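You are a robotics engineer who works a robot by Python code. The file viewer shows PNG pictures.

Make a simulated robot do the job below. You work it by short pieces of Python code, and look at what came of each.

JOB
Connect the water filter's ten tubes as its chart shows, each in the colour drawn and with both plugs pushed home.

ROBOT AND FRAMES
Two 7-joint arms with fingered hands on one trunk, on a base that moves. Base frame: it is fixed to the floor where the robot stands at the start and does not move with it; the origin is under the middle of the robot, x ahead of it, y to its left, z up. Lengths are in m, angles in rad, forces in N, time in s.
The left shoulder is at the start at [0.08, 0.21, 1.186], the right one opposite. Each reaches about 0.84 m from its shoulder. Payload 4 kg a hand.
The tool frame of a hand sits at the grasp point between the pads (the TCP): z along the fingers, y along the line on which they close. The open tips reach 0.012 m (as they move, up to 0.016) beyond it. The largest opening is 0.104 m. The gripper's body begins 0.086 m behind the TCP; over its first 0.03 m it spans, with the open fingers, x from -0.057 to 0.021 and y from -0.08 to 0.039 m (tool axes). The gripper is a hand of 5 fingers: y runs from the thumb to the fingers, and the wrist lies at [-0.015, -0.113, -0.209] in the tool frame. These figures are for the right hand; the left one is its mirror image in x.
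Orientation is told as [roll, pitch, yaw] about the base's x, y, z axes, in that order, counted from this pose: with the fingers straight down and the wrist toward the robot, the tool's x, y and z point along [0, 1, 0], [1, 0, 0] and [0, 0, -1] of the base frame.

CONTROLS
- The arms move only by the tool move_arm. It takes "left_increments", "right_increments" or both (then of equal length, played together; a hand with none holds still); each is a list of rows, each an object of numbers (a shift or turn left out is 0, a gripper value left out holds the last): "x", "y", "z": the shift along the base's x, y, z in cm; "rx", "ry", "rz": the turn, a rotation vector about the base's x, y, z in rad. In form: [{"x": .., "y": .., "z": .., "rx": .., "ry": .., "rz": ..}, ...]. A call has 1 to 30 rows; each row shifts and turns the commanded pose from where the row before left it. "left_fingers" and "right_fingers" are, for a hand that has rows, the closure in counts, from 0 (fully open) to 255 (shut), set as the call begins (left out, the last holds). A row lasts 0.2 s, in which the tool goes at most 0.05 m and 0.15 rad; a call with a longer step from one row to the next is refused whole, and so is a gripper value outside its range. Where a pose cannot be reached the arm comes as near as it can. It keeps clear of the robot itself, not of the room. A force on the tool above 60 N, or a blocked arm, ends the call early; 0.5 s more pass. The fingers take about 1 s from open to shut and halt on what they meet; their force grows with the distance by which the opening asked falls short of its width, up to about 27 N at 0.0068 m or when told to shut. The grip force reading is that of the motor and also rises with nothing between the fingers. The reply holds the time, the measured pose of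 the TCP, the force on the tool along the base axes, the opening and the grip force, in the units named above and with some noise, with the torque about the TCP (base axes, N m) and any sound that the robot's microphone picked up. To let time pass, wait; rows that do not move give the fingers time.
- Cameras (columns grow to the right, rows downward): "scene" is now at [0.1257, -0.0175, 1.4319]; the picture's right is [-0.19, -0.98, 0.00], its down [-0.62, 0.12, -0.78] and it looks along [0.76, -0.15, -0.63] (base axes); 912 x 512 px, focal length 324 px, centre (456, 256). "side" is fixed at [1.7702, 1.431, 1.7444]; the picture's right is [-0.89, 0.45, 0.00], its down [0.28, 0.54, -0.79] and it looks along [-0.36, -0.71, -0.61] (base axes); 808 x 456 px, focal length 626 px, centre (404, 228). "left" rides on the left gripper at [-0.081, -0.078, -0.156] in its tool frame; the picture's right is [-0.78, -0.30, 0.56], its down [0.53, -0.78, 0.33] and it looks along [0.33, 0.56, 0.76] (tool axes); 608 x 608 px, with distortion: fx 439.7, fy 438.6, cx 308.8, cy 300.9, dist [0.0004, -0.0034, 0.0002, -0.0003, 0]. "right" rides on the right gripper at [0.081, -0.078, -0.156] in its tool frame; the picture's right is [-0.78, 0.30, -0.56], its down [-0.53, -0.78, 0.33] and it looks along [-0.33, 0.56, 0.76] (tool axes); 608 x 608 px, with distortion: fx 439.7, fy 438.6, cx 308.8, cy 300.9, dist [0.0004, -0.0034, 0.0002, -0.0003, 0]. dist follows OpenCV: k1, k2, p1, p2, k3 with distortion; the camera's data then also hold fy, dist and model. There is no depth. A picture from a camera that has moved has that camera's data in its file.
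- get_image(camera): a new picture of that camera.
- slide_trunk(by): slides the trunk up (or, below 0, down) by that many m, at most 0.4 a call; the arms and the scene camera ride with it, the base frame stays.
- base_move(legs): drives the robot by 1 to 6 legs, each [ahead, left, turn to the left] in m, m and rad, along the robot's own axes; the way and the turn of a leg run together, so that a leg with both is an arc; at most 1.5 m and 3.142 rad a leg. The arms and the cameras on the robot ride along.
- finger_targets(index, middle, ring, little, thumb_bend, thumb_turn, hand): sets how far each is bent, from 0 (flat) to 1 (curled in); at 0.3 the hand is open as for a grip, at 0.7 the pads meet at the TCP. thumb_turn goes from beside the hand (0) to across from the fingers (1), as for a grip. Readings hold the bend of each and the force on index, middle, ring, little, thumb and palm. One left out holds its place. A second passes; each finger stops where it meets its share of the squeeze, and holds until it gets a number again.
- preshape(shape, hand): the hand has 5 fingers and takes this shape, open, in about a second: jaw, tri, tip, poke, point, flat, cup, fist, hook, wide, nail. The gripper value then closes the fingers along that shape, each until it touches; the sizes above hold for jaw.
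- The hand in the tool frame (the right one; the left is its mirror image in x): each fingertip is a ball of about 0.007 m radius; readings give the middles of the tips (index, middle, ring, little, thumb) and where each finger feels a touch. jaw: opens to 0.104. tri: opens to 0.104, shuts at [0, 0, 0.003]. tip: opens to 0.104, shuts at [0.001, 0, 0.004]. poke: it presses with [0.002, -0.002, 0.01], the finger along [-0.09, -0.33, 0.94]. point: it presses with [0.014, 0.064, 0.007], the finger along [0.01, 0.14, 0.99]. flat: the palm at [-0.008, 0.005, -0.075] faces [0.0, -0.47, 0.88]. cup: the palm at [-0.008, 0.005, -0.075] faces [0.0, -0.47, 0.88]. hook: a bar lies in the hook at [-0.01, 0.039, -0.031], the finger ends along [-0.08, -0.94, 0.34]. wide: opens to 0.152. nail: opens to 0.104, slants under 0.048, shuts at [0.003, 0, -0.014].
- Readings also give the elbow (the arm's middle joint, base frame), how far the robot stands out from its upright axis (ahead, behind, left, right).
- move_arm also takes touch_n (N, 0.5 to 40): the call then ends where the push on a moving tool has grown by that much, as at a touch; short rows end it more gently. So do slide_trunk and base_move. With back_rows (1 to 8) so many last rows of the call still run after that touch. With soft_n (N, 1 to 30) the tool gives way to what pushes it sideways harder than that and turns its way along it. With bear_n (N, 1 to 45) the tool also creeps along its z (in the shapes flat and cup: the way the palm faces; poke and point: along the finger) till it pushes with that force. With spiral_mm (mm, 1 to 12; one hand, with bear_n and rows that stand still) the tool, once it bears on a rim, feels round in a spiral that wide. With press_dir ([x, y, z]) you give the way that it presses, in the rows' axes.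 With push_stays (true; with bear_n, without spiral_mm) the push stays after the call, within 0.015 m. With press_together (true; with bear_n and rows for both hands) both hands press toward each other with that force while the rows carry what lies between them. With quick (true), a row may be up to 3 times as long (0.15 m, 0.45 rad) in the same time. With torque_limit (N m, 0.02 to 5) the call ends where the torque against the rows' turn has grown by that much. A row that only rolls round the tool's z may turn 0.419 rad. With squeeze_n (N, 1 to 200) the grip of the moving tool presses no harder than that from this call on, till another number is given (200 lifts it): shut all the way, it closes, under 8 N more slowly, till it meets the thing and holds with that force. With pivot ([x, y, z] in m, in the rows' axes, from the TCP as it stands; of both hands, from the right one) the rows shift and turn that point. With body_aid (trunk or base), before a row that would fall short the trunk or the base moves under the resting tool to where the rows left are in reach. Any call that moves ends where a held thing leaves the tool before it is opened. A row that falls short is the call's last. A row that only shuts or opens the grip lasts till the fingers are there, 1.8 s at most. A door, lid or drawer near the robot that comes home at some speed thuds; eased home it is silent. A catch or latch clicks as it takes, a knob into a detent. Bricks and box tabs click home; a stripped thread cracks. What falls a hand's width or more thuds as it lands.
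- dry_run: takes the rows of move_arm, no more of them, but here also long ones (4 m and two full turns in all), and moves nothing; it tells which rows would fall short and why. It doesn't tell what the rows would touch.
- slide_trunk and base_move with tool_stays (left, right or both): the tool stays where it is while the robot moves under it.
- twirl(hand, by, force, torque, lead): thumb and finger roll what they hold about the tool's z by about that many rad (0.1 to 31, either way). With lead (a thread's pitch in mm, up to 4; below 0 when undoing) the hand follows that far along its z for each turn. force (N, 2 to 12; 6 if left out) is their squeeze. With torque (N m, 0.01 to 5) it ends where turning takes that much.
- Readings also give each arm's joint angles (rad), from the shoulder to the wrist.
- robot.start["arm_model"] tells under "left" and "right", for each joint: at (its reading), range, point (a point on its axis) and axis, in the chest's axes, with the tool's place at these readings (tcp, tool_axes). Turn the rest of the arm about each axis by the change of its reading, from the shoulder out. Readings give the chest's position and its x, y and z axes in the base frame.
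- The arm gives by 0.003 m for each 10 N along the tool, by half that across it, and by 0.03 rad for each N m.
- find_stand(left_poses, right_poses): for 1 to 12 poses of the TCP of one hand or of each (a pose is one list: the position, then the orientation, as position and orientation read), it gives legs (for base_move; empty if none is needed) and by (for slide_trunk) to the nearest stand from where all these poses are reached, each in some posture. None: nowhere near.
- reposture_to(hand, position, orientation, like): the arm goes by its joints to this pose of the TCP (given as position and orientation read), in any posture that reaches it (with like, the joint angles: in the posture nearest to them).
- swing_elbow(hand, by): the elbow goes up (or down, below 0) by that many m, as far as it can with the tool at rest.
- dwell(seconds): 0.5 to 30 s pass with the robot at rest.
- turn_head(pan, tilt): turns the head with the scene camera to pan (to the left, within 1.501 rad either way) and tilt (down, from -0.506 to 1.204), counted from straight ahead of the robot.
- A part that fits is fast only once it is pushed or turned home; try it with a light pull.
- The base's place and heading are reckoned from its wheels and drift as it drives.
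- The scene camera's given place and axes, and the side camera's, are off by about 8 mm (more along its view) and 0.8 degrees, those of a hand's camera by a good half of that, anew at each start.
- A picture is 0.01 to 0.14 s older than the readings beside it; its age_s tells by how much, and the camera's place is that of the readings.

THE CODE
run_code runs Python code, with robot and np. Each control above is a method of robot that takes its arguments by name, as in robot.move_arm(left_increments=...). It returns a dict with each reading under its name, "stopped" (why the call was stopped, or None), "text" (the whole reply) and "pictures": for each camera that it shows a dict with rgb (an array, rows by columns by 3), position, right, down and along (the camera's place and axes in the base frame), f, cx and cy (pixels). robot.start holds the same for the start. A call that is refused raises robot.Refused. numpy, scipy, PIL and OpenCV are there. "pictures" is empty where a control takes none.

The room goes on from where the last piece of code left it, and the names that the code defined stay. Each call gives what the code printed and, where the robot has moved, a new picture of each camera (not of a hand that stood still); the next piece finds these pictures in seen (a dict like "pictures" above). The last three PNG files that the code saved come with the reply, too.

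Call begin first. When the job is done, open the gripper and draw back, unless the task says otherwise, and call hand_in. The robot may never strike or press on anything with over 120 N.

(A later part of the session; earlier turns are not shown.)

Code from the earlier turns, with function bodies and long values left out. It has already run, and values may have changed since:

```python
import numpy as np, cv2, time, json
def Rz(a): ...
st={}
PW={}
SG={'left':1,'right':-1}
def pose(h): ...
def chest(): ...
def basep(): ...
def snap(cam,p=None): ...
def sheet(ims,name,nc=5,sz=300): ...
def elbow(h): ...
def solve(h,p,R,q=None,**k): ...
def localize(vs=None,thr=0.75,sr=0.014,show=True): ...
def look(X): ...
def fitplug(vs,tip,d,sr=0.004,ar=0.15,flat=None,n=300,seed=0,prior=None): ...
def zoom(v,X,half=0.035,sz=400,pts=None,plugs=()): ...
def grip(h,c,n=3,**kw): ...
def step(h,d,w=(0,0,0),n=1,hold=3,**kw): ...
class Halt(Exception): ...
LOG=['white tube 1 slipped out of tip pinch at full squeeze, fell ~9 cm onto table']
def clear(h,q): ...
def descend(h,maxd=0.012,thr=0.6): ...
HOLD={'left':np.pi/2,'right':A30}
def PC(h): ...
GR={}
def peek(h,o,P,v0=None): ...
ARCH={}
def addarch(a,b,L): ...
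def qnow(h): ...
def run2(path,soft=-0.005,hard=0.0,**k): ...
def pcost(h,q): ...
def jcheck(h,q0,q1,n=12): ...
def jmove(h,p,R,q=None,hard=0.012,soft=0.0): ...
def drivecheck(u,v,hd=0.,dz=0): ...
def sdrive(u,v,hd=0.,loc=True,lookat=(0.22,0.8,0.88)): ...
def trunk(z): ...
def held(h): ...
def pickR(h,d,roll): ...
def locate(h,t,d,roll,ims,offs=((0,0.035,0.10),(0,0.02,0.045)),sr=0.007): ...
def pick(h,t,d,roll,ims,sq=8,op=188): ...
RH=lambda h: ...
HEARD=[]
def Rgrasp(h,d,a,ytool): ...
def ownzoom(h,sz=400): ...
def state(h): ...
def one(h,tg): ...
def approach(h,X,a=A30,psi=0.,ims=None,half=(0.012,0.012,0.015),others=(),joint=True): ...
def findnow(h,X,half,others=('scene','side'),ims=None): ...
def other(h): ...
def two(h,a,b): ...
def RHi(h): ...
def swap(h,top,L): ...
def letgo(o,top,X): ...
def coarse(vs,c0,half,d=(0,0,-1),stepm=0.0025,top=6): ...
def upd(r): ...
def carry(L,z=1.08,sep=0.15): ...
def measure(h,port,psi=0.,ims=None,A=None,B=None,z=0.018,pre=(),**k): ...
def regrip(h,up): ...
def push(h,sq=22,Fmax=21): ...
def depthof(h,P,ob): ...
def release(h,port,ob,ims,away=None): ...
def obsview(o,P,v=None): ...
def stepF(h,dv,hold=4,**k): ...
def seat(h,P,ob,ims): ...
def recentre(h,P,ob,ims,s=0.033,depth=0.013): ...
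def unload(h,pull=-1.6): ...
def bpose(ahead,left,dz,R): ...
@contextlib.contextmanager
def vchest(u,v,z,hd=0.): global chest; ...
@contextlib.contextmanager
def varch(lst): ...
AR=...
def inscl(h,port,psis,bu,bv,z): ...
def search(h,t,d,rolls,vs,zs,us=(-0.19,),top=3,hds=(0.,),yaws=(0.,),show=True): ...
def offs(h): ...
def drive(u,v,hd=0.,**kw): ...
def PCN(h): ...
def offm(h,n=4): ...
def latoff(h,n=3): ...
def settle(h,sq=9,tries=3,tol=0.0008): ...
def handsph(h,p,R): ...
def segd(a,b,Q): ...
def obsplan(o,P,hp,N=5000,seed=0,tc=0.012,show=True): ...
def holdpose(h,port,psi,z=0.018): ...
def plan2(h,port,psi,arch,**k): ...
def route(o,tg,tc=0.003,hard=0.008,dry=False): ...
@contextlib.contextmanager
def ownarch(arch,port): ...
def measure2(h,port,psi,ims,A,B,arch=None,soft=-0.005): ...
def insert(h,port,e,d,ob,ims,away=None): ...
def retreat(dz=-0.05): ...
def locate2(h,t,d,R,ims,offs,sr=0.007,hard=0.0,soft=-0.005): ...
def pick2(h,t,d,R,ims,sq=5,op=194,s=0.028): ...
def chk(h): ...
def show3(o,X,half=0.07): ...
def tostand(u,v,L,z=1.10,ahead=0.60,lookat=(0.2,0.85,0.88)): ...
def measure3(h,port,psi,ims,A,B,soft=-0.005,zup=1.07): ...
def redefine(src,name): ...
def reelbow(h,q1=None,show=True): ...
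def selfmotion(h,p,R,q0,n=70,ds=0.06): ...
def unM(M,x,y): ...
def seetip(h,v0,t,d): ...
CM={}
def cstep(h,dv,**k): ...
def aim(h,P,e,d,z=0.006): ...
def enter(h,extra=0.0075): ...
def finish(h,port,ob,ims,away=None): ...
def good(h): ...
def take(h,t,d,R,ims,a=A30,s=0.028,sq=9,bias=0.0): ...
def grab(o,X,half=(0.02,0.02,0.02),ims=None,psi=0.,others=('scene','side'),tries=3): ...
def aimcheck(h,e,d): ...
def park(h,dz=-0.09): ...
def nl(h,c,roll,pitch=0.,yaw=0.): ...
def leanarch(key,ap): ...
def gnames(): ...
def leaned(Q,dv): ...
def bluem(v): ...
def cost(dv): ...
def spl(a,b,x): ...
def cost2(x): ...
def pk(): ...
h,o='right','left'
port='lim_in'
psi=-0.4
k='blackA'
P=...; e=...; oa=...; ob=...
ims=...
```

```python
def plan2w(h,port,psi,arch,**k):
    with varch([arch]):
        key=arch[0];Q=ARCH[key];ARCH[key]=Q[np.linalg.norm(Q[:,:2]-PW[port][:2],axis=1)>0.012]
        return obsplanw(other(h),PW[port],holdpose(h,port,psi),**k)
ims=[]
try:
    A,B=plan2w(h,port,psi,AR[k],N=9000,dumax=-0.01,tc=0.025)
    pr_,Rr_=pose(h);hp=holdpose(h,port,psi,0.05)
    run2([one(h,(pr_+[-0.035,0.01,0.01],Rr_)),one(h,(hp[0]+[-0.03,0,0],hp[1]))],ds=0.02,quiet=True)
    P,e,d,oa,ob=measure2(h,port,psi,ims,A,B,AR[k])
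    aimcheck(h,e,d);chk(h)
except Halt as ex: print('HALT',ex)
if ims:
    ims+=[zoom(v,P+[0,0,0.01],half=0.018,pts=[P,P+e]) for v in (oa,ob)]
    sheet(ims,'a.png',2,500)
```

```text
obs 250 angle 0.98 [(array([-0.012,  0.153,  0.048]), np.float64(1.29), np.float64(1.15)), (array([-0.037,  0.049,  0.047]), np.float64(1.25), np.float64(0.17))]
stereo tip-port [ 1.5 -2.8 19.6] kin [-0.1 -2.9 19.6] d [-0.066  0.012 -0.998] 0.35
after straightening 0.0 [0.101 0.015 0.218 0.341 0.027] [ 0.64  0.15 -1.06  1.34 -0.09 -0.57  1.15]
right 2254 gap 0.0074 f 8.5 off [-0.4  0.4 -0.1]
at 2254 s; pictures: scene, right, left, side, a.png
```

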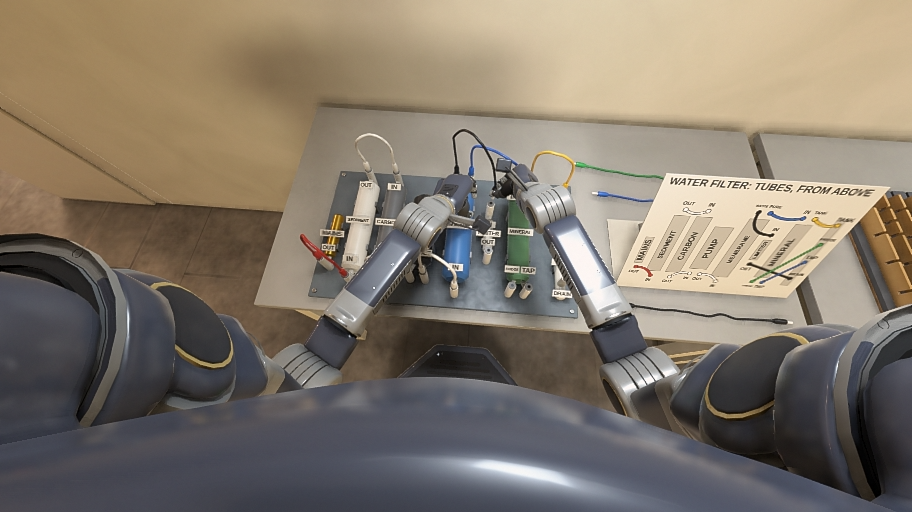

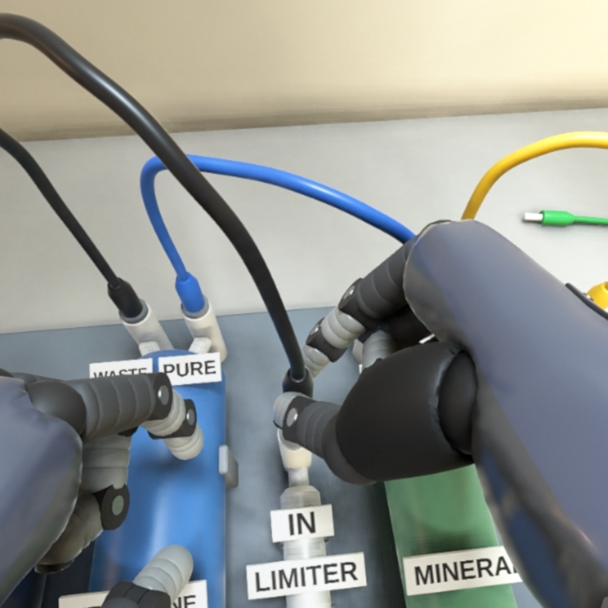

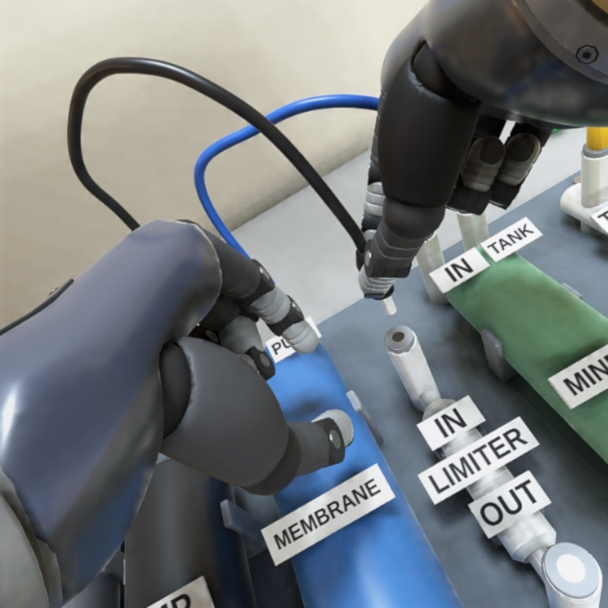

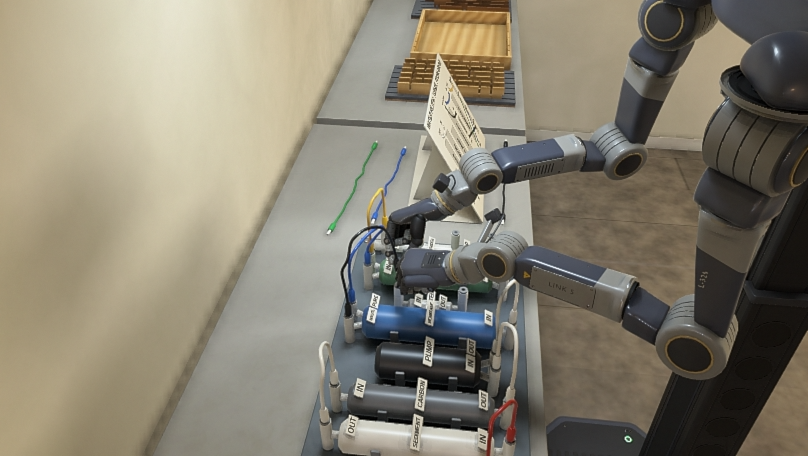

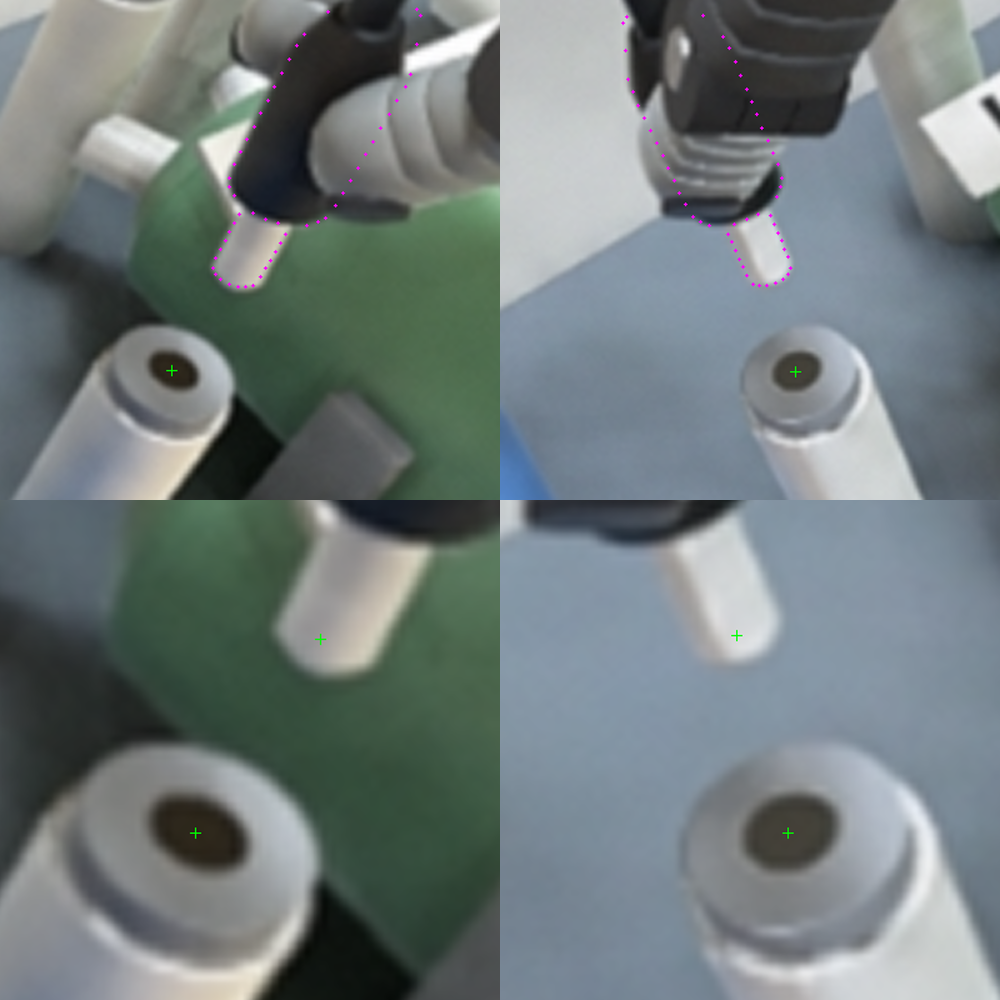

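```python
ims=[]
try:
    insert(h,port,e+np.array([-0.0004,0,-0.0002]),d,ob,ims)
except Halt as ex: print('HALT',ex)
sheet(ims,'a.png',4,300);print(HEARD[-2:],pose('right')[0])
```

```text
check side/up [-0.5  0.5]
 enter [(np.float64(4.5), -0.3), (np.float64(3.0), -0.1), (np.float64(1.5), -0.1), (np.float64(0.0), -0.2), (np.float64(-1.5), 0.2), (np.float64(-3.0), 0.5), (np.float64(-4.5), 1.1), (np.float64(-6.0), 2.0), (np.float64(-7.5), 3.2), (np.float64(-9.0), 4.1), (np.float64(-10.5), 2.9), (np.float64(-12.0), 5.3), (np.float64(-13.5), 6.7)] onset -4.8
 recentre [2.6, 1.4, 1.9, 0.4]
 grip 21.0 [[0.0007, 0.0065, 0.004], [-0.0001, -0.0068, 0.0016]]
 push [([-2, -2, -8], [1, 0, 3], 22), ([0, -1, -8], [1, 0, 6], 23), ([0, -2, -10], [0, 0, 8], 22), ([0, -2, -11], [0, -1, 10], 22), ([2, -2, -11], [-1, -1, 12], 22), ([1, 0, -15], [-2, 0, 10], 21)] ['heard: snap']
 unload [6.1, 2.7, -0.1]
[(2238.3, 'heard: snap'), (2284.9, 'heard: snap')] [0.2738 0.7417 0.9349]
at 2293 s; pictures: scene, right, side, a.png
```

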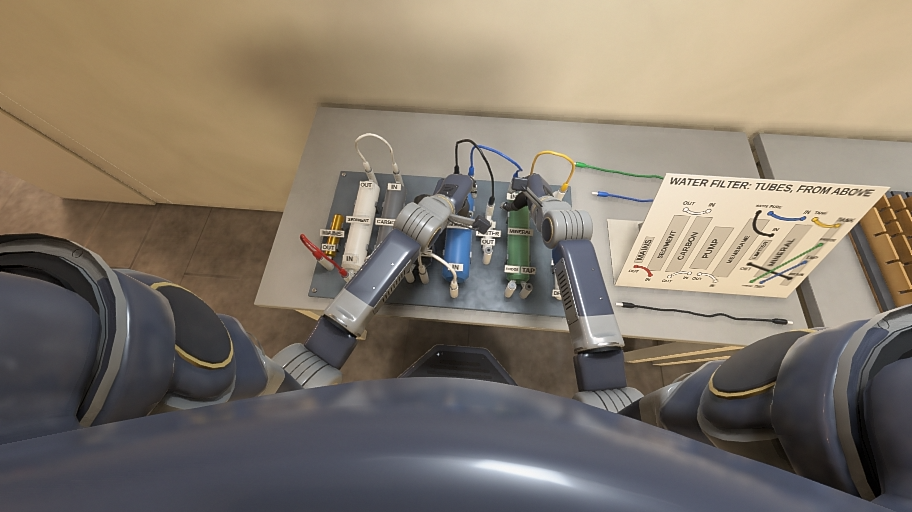

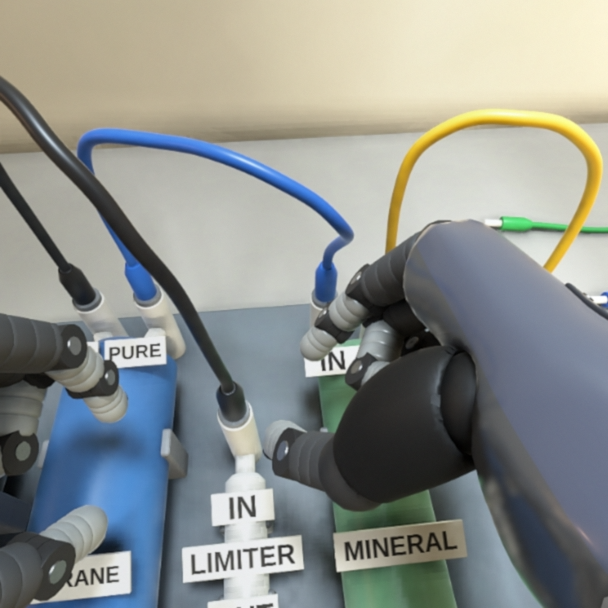

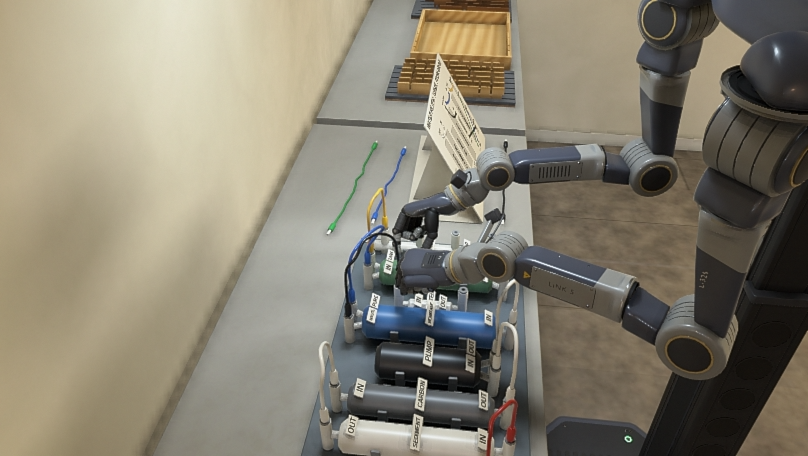

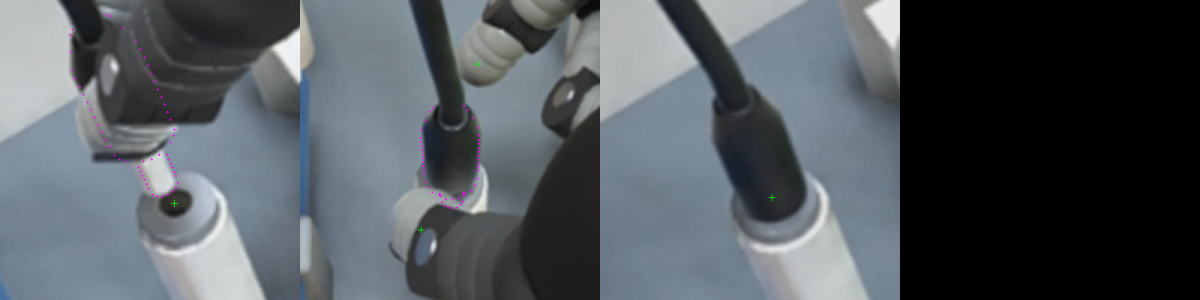

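```python
LOG.append('right hand bent the blue PURE-MINERAL IN arch forward (about 1 N); plugs stayed home')
addarch(*AR['blackA']);print(ARCH['waste'][:,2].max())
```

```text
1.043221781799409
at 2293 s; pictures: none, as the robot has not moved
```

```python
try:
    for hh in SG:
        p_,R_=pose(hh)
        run2([one(hh,(p_+[-0.04,SG[hh]*0.02,0.02],R_))],ds=0.02,quiet=True)
    retreat(0.0)
    look((0.25,0.6,0.85));localize()
except Halt as ex: print('HALT',ex)
print(basep(),chest()[0],pose('left')[0],pose('right')[0])
```

```text
posture differs left [ 1.552  1.625 -1.066  2.011  1.587 -0.993  0.609] [ 1.04  1.11 -0.49  2.    1.15 -1.68  0.46]
posture differs right [ 1.553  1.6   -1.084  2.012  1.571 -0.986  0.595] [ 1.05  1.11 -0.49  2.    1.15 -1.68  0.45]
loc 5 [-0.0002  0.0002  0.    ] med px 0.06 out 0
[-0.2397  0.8213  0.005 ] [-0.2393  0.8233  1.397 ] [0.2286 1.1032 1.3704] [0.2321 0.5441 1.3683]
at 2311 s; pictures: scene, right, left, side
```

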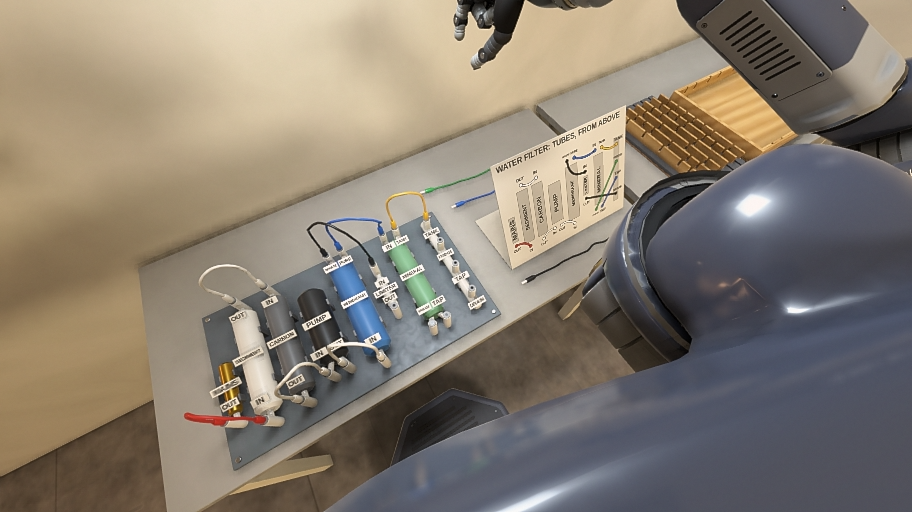

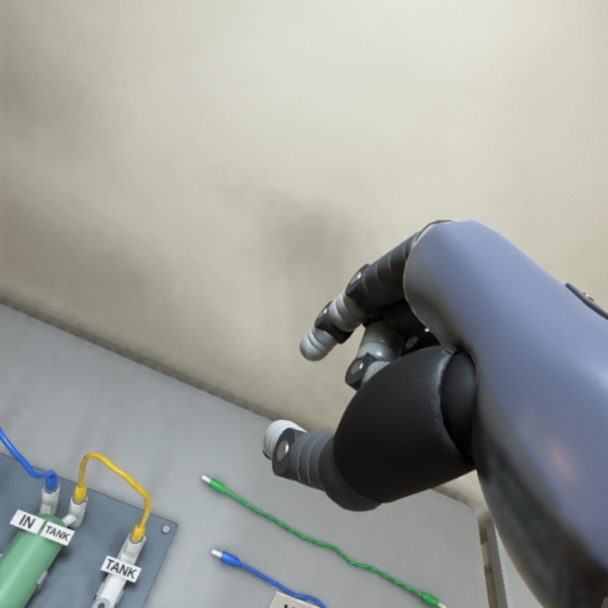

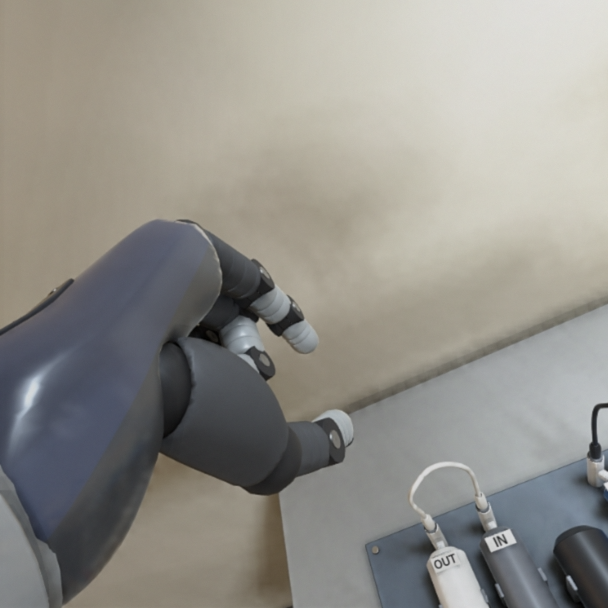

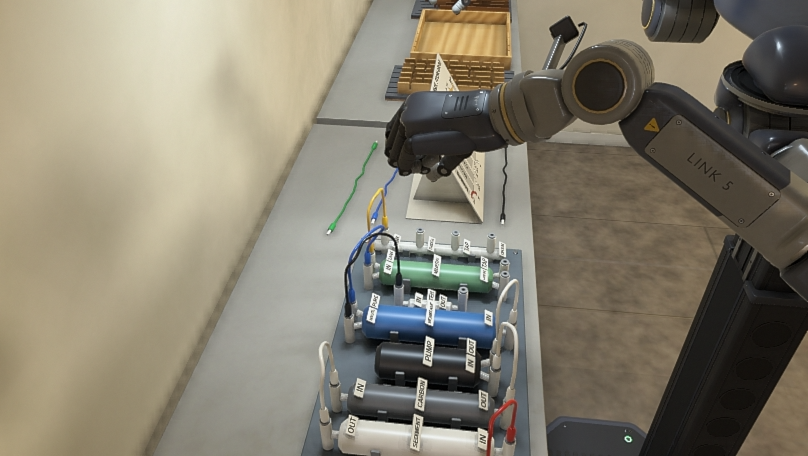

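```python
tasks={'g':((0.494,0.545),(0.15,1,0),0.),'g2':((0.545,0.54),(0.15,1,0),0.),'b':((0.387,0.49),(0.0,1,0),0.25),'b2':((0.455,0.50),(0.1,1,0),0.)}
res=[]
for u_ in (-0.20,-0.16,-0.13):
  for v_ in (0.32,0.39,0.46):
    for z_ in (1.24,1.30):
        row=[]
        for key,(t_,d_,ro) in tasks.items():
            r1=search('left',t_,d_,[ro],[v_],[z_],us=(u_,),show=False)
            row.append(round(r1[0][0],3) if r1 else -1)
        res.append((min(row),u_,v_,z_,row))
for r1 in sorted(res,reverse=True)[:8]: print(r1)
```

```text
(np.float64(0.013), -0.13, 0.32, 1.3, [np.float64(0.015), np.float64(0.028), np.float64(0.013), np.float64(0.02)])
(np.float64(0.01), -0.16, 0.32, 1.24, [np.float64(0.01), np.float64(0.021), np.float64(0.013), np.float64(0.02)])
(np.float64(0.009), -0.13, 0.39, 1.3, [np.float64(0.009), np.float64(0.022), np.float64(0.013), np.float64(0.02)])
(np.float64(0.006), -0.13, 0.32, 1.24, [np.float64(0.006), np.float64(0.011), np.float64(0.013), np.float64(0.02)])
(np.float64(0.003), -0.16, 0.39, 1.24, [np.float64(0.003), np.float64(0.012), np.float64(0.013), np.float64(0.02)])
(np.float64(-0.001), -0.13, 0.39, 1.24, [np.float64(-0.001), np.float64(0.002), np.float64(0.013), np.float64(0.02)])
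(np.float64(-0.005), -0.13, 0.46, 1.24, [np.float64(-0.005), np.float64(-0.003), np.float64(0.013), np.float64(0.02)])
(-1, -0.13, 0.46, 1.3, [np.float64(0.004), -1, np.float64(0.013), np.float64(0.02)])
at 2311 s; pictures: none, as the robot has not moved
```

```python
print(st['stands out'])
for key in ('g','g2','b','b2'):
    t_,d_,ro=tasks[key];print(key)
    search('left',t_,d_,[ro-0.12,ro,ro+0.08] if key!='b2' else [0.],[0.34],[1.24,1.28],us=(-0.15,),yaws=(-0.15,0,0.15),top=5)
```

```text
[0.508, 0.27, 0.573, 0.572]
g
left roll -0.12 yaw 0.15 base (-0.15, 0.34, 1.28, 0.0) [0.02  0.062 0.045 0.129 0.024] [ 0.43  0.93 -1.46  0.91  0.43 -0.82  0.79]
left roll -0.12 yaw 0.15 base (-0.15, 0.34, 1.24, 0.0) [0.02  0.062 0.049 0.129 0.019] [ 0.47  0.95 -1.4   1.03  0.44 -0.93  0.73]
left roll -0.12 yaw 0 base (-0.15, 0.34, 1.28, 0.0) [0.02  0.056 0.058 0.129 0.013] [ 0.48  0.93 -1.47  0.92  0.53 -0.73  0.57]
left roll -0.12 yaw 0 base (-0.15, 0.34, 1.24, 0.0) [0.02  0.056 0.061 0.129 0.008] [ 0.52  0.95 -1.41  1.04  0.53 -0.85  0.53]
left roll 0.0 yaw 0.15 base (-0.15, 0.34, 1.28, 0.0) [0.02  0.051 0.065 0.129 0.007] [ 0.5   0.93 -1.47  0.92  0.56 -0.73  0.73]
g2
left roll -0.12 yaw 0 base (-0.15, 0.34, 1.28, 0.0) [0.02  0.084 0.06  0.078 0.023] [ 0.24  0.99 -1.29  0.56  0.67 -0.63  0.36]
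left roll -0.12 yaw 0.15 base (-0.15, 0.34, 1.28, 0.0) [0.02  0.089 0.047 0.078 0.032] [ 0.2   0.99 -1.28  0.55  0.54 -0.7   0.61]
left roll 0.0 yaw 0.15 base (-0.15, 0.34, 1.28, 0.0) [0.02  0.08  0.066 0.078 0.019] [ 0.26  0.99 -1.29  0.57  0.7  -0.63  0.52]
left roll -0.12 yaw 0.15 base (-0.15, 0.34, 1.24, 0.0) [0.02  0.089 0.055 0.078 0.018] [ 0.27  1.02 -1.24  0.7   0.51 -0.83  0.6 ]
left roll -0.12 yaw -0.15 base (-0.15, 0.34, 1.28, 0.0) [0.02  0.081 0.072 0.076 0.016] [ 0.27  0.99 -1.28  0.55  0.86 -0.58  0.06]
b
left roll 0.33 yaw 0 base (-0.15, 0.34, 1.28, 0.0) [0.018 0.027 0.034 0.232 0.024] [ 0.85  0.94 -1.89  1.35  0.55 -0.53  1.13]
left roll 0.33 yaw 0 base (-0.15, 0.34, 1.24, 0.0) [0.018 0.027 0.034 0.232 0.024] [ 0.89  0.94 -1.8   1.46  0.61 -0.66  1.04]
left roll 0.33 yaw -0.15 base (-0.15, 0.34, 1.28, 0.0) [0.018 0.025 0.032 0.229 0.011] [ 0.85  0.94 -1.85  1.29  0.85 -0.48  0.71]
left roll 0.33 yaw -0.15 base (-0.15, 0.34, 1.24, 0.0) [0.018 0.025 0.032 0.229 0.011] [ 0.89  0.94 -1.76  1.41  0.85 -0.61  0.68]
left roll 0.25 yaw -0.15 base (-0.15, 0.34, 1.28, 0.0) [0.019 0.033 0.031 0.23  0.023] [ 0.82  0.93 -1.84  1.32  0.7  -0.56  0.82]
b2
left roll 0.0 yaw -0.15 base (-0.15, 0.34, 1.24, 0.0) [0.02  0.062 0.043 0.164 0.023] [ 0.6   0.93 -1.5   1.19  0.65 -0.81  0.52]
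left roll 0.0 yaw -0.15 base (-0.15, 0.34, 1.28, 0.0) [0.02  0.062 0.043 0.164 0.027] [ 0.56  0.91 -1.57  1.07  0.64 -0.69  0.55]
left roll 0.0 yaw 0 base (-0.15, 0.34, 1.24, 0.0) [0.02  0.062 0.03  0.166 0.034] [ 0.57  0.93 -1.51  1.2   0.52 -0.88  0.76]
left roll 0.0 yaw 0 base (-0.15, 0.34, 1.28, 0.0) [0.02  0.062 0.03  0.166 0.038] [ 0.54  0.91 -1.58  1.09  0.5  -0.77  0.81]
left roll 0.0 yaw 0.15 base (-0.15, 0.34, 1.24, 0.0) [0.02  0.062 0.019 0.166 0.046] [ 0.53  0.93 -1.51  1.2   0.42 -0.97  0.96]
at 2311 s; pictures: none, as the robot has not moved
```

```python
try:
    sdrive(-0.15,0.34,0,lookat=(0.2,0.66,0.88))
    print(clear('left',qnow('left')),clear('right',qnow('right')))
    trunk(1.27)
    print(clear('left',qnow('left')),clear('right',qnow('right')))
    look((0.25,0.62,0.86));localize()
    h='left';tg=np.array([0.494,0.545,0.806]);dg=np.array([0.15,1,0]);dg/=np.linalg.norm(dg)
    Rg=Rz(0.1)@pickR(h,dg,-0.12)
    grip(h,165)
    jmove(h,tg-0.028*dg+[-0.02,0,0.27],Rg)
    print(qnow(h),elbow(h))
except Halt as ex: print('HALT',ex)
```

```text
loc 6 [0.005  0.0054 0.0003] med px 0.08 out 0
base [-0.1503  0.3354 -0.0083] chest z 1.396
[0.5401 0.4657 0.3505 0.3126 0.3576] [0.5396 0.6978 0.3089 0.3169 0.6775]
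[0.4172 0.3465 0.2466 0.3123 0.2464] [0.4171 0.6201 0.1847 0.3159 0.6106]
loc 6 [-0.0005 -0.0001  0.0002] med px 0.11 out 0
[ 0.635  1.442 -1.374  1.44   0.902 -1.332  0.714] [0.1569 0.7341 1.2338]
at 2324 s; pictures: scene, right, left, side
```

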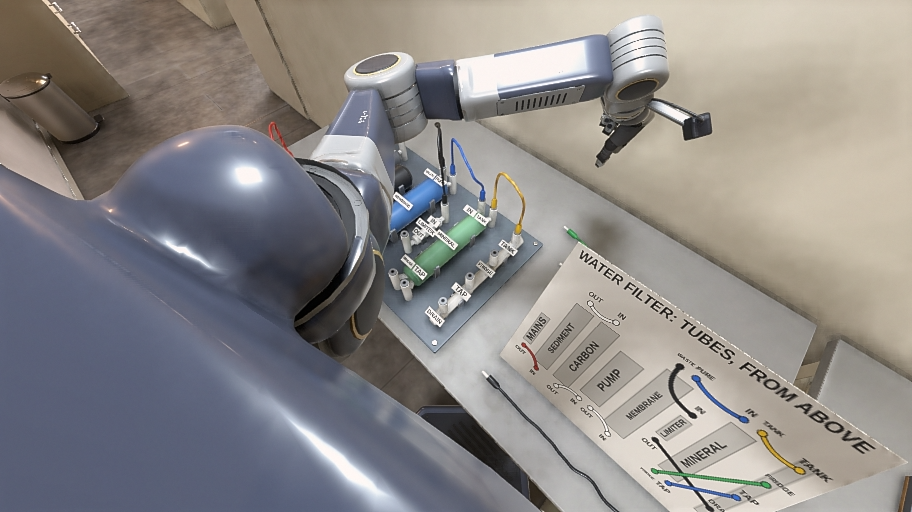

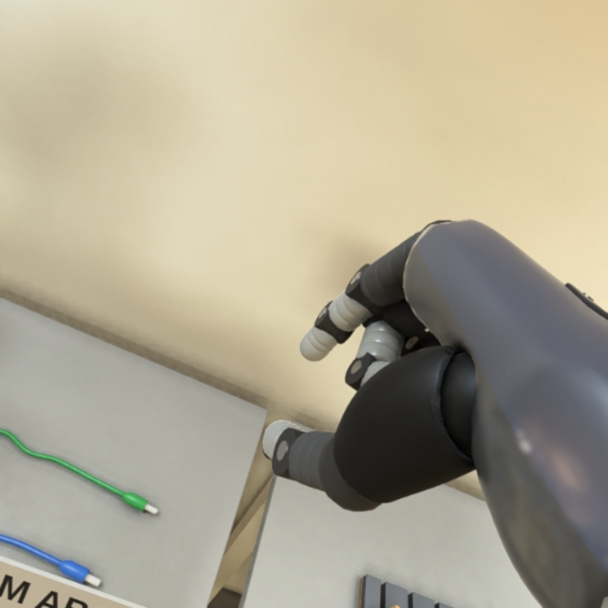

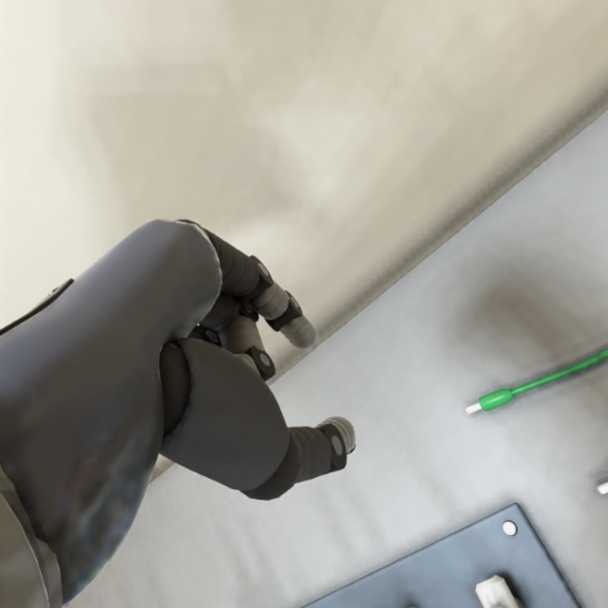

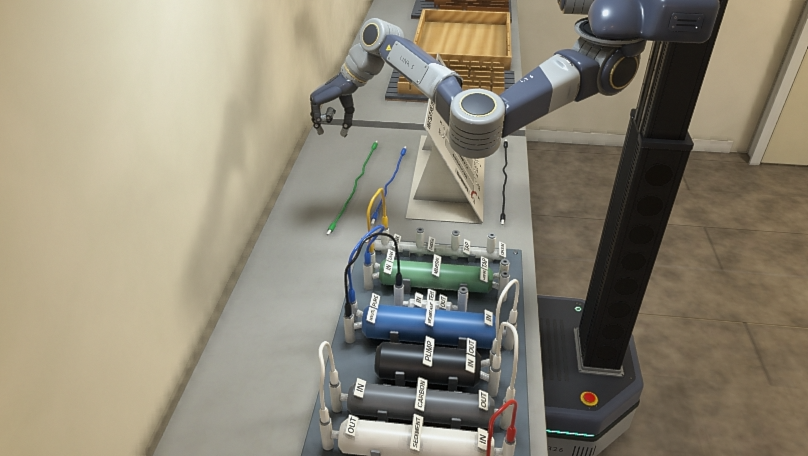

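```python
ims=[]
try:
    tg,dg=locate2(h,tg,dg,Rg,ims,[(0.0,0.0,0.12),(0.02,0.005,0.06),(-0.015,0.0,0.035)],soft=0.0)
    print(clear(h,qnow(h)),qnow(h))
except Halt as ex: print('HALT',ex)
if ims: sheet(ims,'a.png',3,400)
```

```text
off left 0.0042 0.001 [0.4787 0.5139 0.8449]
lying plug [0.494  0.5449 0.8052] [ 0.1572  0.9874 -0.0195] 0.36
[0.057  0.0662 0.0393 0.1445 0.0436] [ 0.572  1.051 -1.616  1.143  0.539 -0.897  0.82 ]
at 2329 s; pictures: scene, left, side, a.png
```

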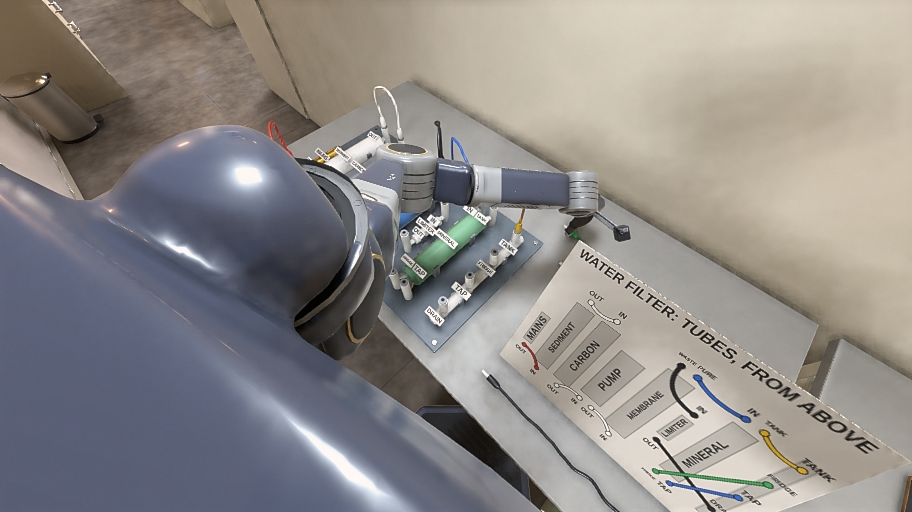

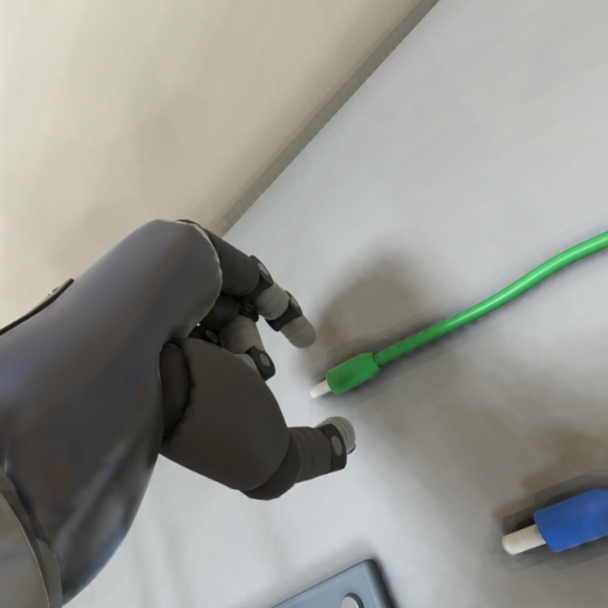

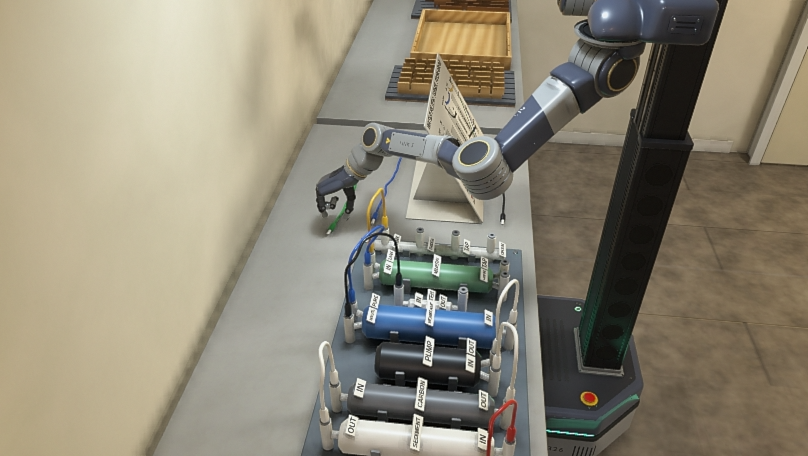

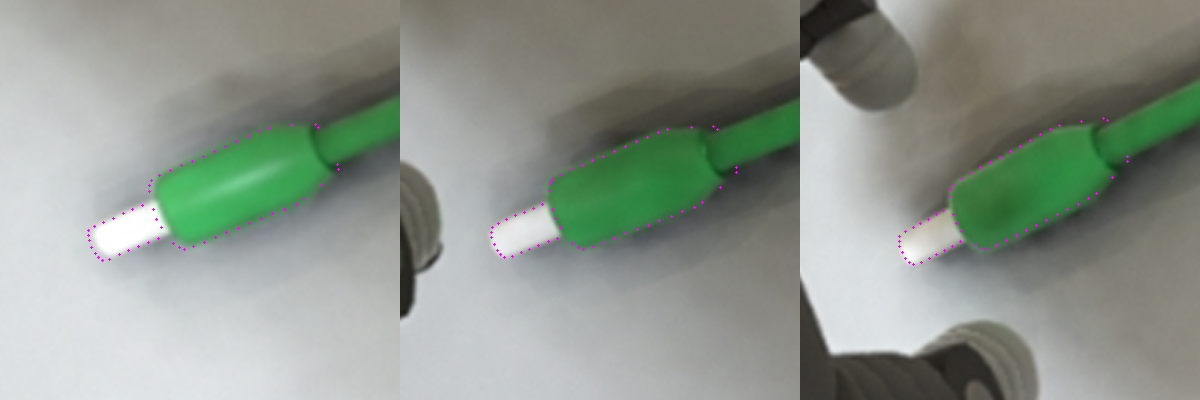

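```python
ims=[]
def putdown(h,op=190):
    if not descend(h,0.035): print('no touch')
    step(h,(0,0,0.001));grip(h,op,n=3);HOLD[h]=None;step(h,(0,0,0.03),n=3)
try:
    pick2(h,tg,dg,Rg,ims,op=180)
    step(h,(0.04,-0.022,-0.006),n=6,hold=1);state(h)
    putdown(h,180)
except Halt as ex: print('HALT',ex)
if ims: sheet(ims,'a.png',3,400)
print(pose(h)[0])
```

```text
touch at [ 0.8 -1.5  3.1] [2.7, 0.1, 0.0, 0.0, 0.0, 0.0] [[-0.0022, 0.0246, 0.0126], None, None, None, None]
left 2340 gap 0.0031 ff 6.7 6.1 touch [[-0.0008, 0.0045, 0.0056], [-0.0008, -0.0079, 0.005]]
left 2341 gap 0.0031 ff 6.2 6.1 touch [[0.0003, 0.0036, 0.0044], [-0.0014, -0.0071, 0.0053]]
[0.1 0.5 0.4]
left 2343 gap 0.0031 ff 6.2 5.9 touch [[0.0, 0.0043, 0.0049], [-0.0005, -0.0082, 0.0047]]
[0.5312 0.4966 0.8535]
at 2348 s; pictures: scene, left, side, a.png
```

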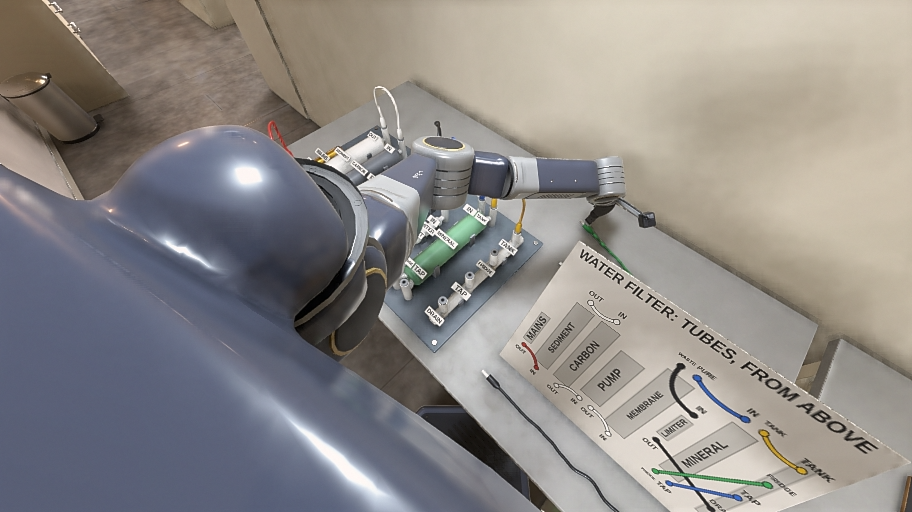

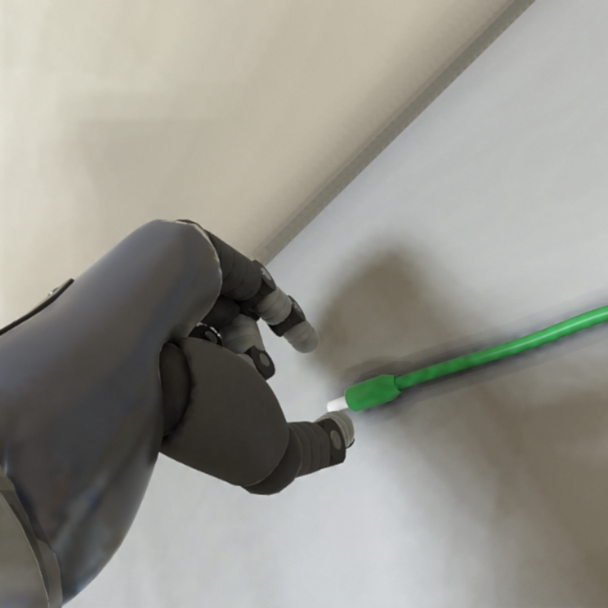

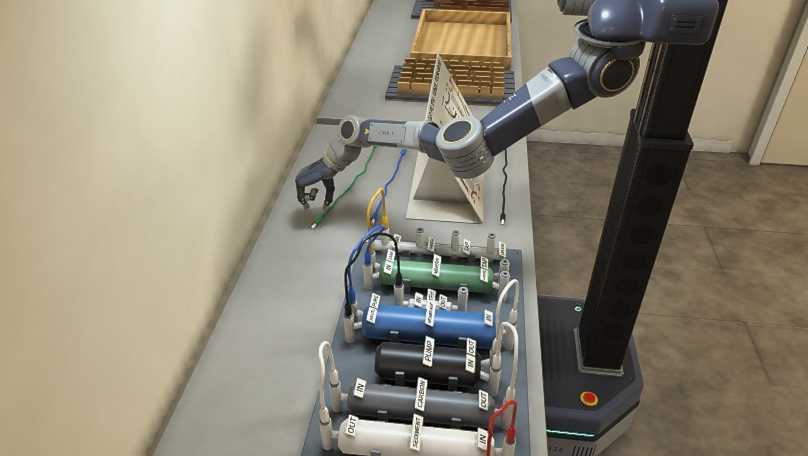

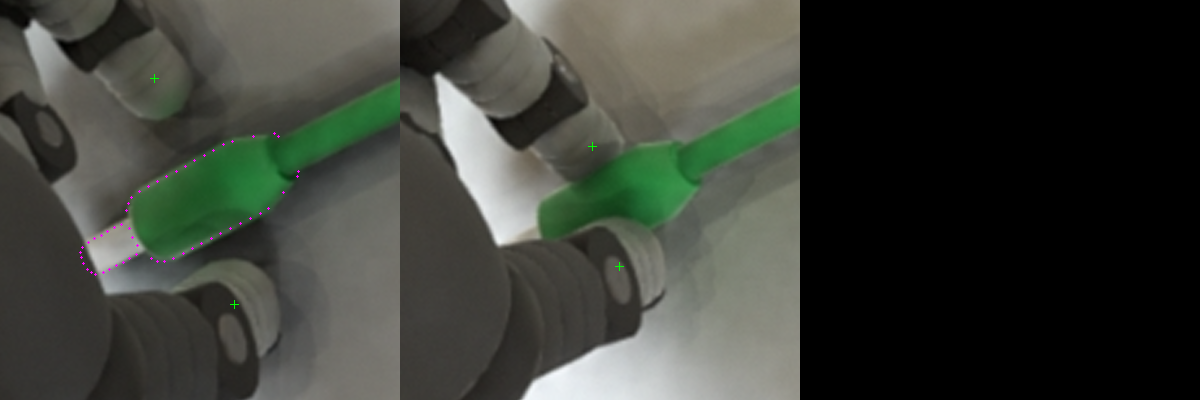

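```python
ims=[]
v=snap('left');tg,dg,s_=fitplug([v],(0.537,0.523,0.806),(0.3,0.95,0),sr=0.006,ar=0.2,flat=0.806,n=400);print('green',tg,dg,s_)
tb=np.array([0.387,0.49,0.806]);db=np.array([0.0,1,0])
Rb_=pickR(h,db,0.28)
try:
    grip(h,175)
    p_,R_=pose(h)
    run2([one(h,(np.array([0.47,0.49,0.90]),Rz(0.05)@pickR(h,db,0.1)))],ds=0.02,soft=0.0)
    tb,db=locate2(h,tb,db,Rb_,ims,[(0.035,0.015,0.075),(0.03,0.01,0.04),(0.0,0.005,0.035)],soft=0.0,hard=0.01)
    print(clear(h,qnow(h)),qnow(h))
except Halt as ex: print('HALT',ex)
if ims: sheet(ims,'a.png',3,400)
```

```text
green [0.537  0.5248 0.806 ] [0.2519 0.9678 0.    ] 0.4116863461713942
lying plug [0.3942 0.4876 0.807 ] [ 0.0625  0.9978 -0.0229] 0.38
[0.0534 0.0387 0.0151 0.2324 0.0327] [ 0.951  0.805 -1.67   1.497  0.539 -0.785  0.866]
at 2353 s; pictures: scene, left, side, a.png
```

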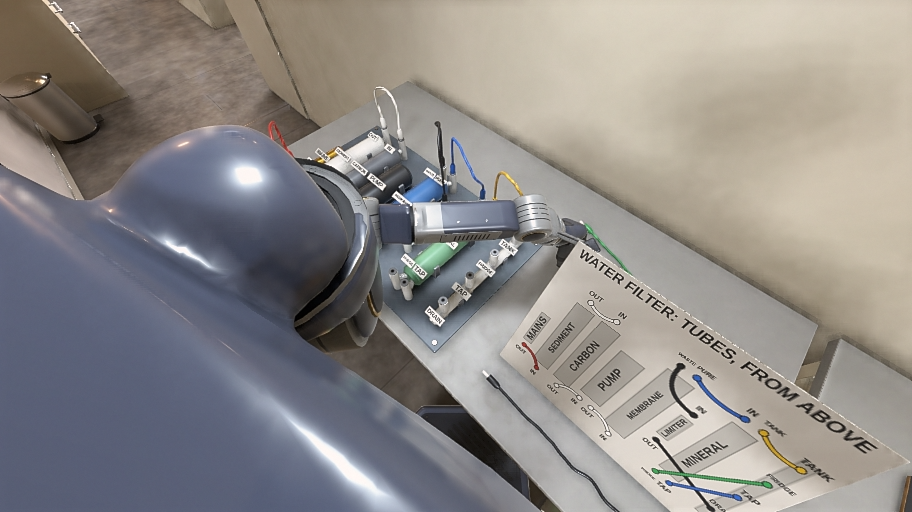

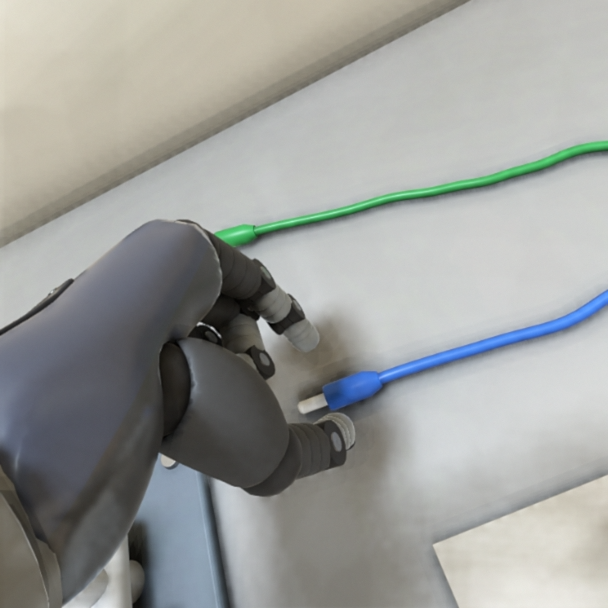

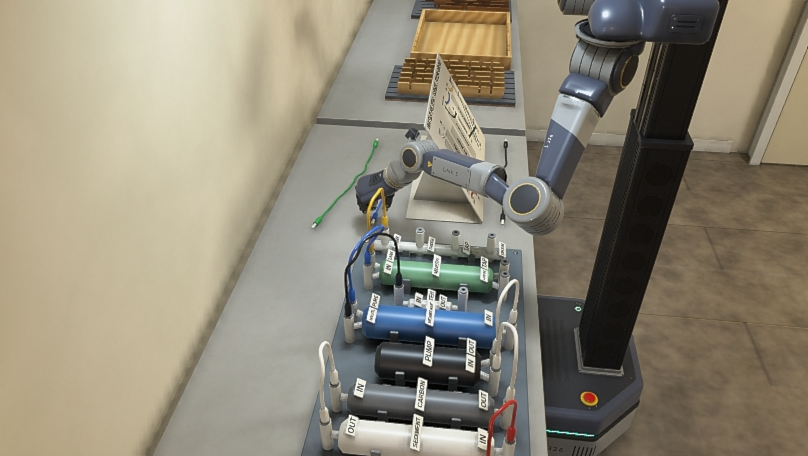

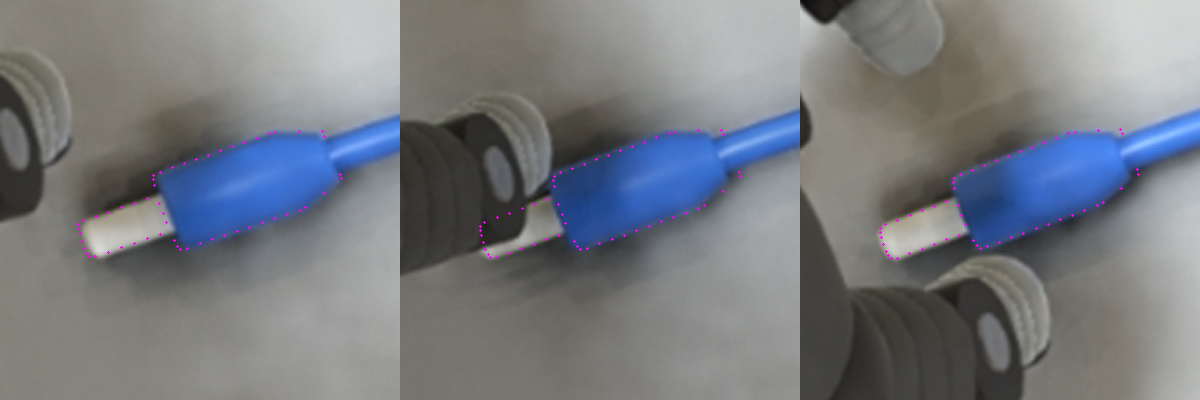

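```python
ims=[]
try:
    pick2(h,tb,db,Rb_,ims,op=180)
    step(h,(0.045,0.005,-0.005),n=5);step(h,(0.02,0.017,0),n=3,hold=1);state(h)
    putdown(h,180)
    v=snap('left');tb,db,s_=fitplug([v],tb+[0.067,0.022,0],(0.15,1,0),sr=0.006,ar=0.2,flat=0.806,n=400);print('blue',tb,db,s_)
    ims.append(zoom(v,tb-0.022*db,plugs=[(tb,db)]))
except Halt as ex: print('HALT',ex)
if ims: sheet(ims,'a.png',3,400)
print(pose(h)[0])
```

```text
touch at [-0.  -1.   3.8] [0.1, 0.0, 0.1, 0.0, 1.9, 0.0] [None, None, None, None, [0.0046, -0.0249, 0.01]]
left 2364 gap 0.0074 ff 3.8 5.8 touch [[0.0001, 0.0059, 0.0042], [0.0027, -0.0104, 0.0068]]
left 2365 gap 0.006 ff 3.0 3.0 touch [[-0.0006, 0.0049, 0.0045], [-0.0005, -0.0067, 0.0041]]
[0.5 0.2 0.8]
left 2369 gap 0.006 ff 3.1 3.2 touch [[-0.0013, 0.0049, 0.005], [-0.0013, -0.007, 0.0043]]
blue [0.465  0.5094 0.806 ] [0.1931 0.9812 0.    ] 0.34622507063405855
[0.4571 0.4818 0.8506]
at 2373 s; pictures: scene, left, side, a.png
```

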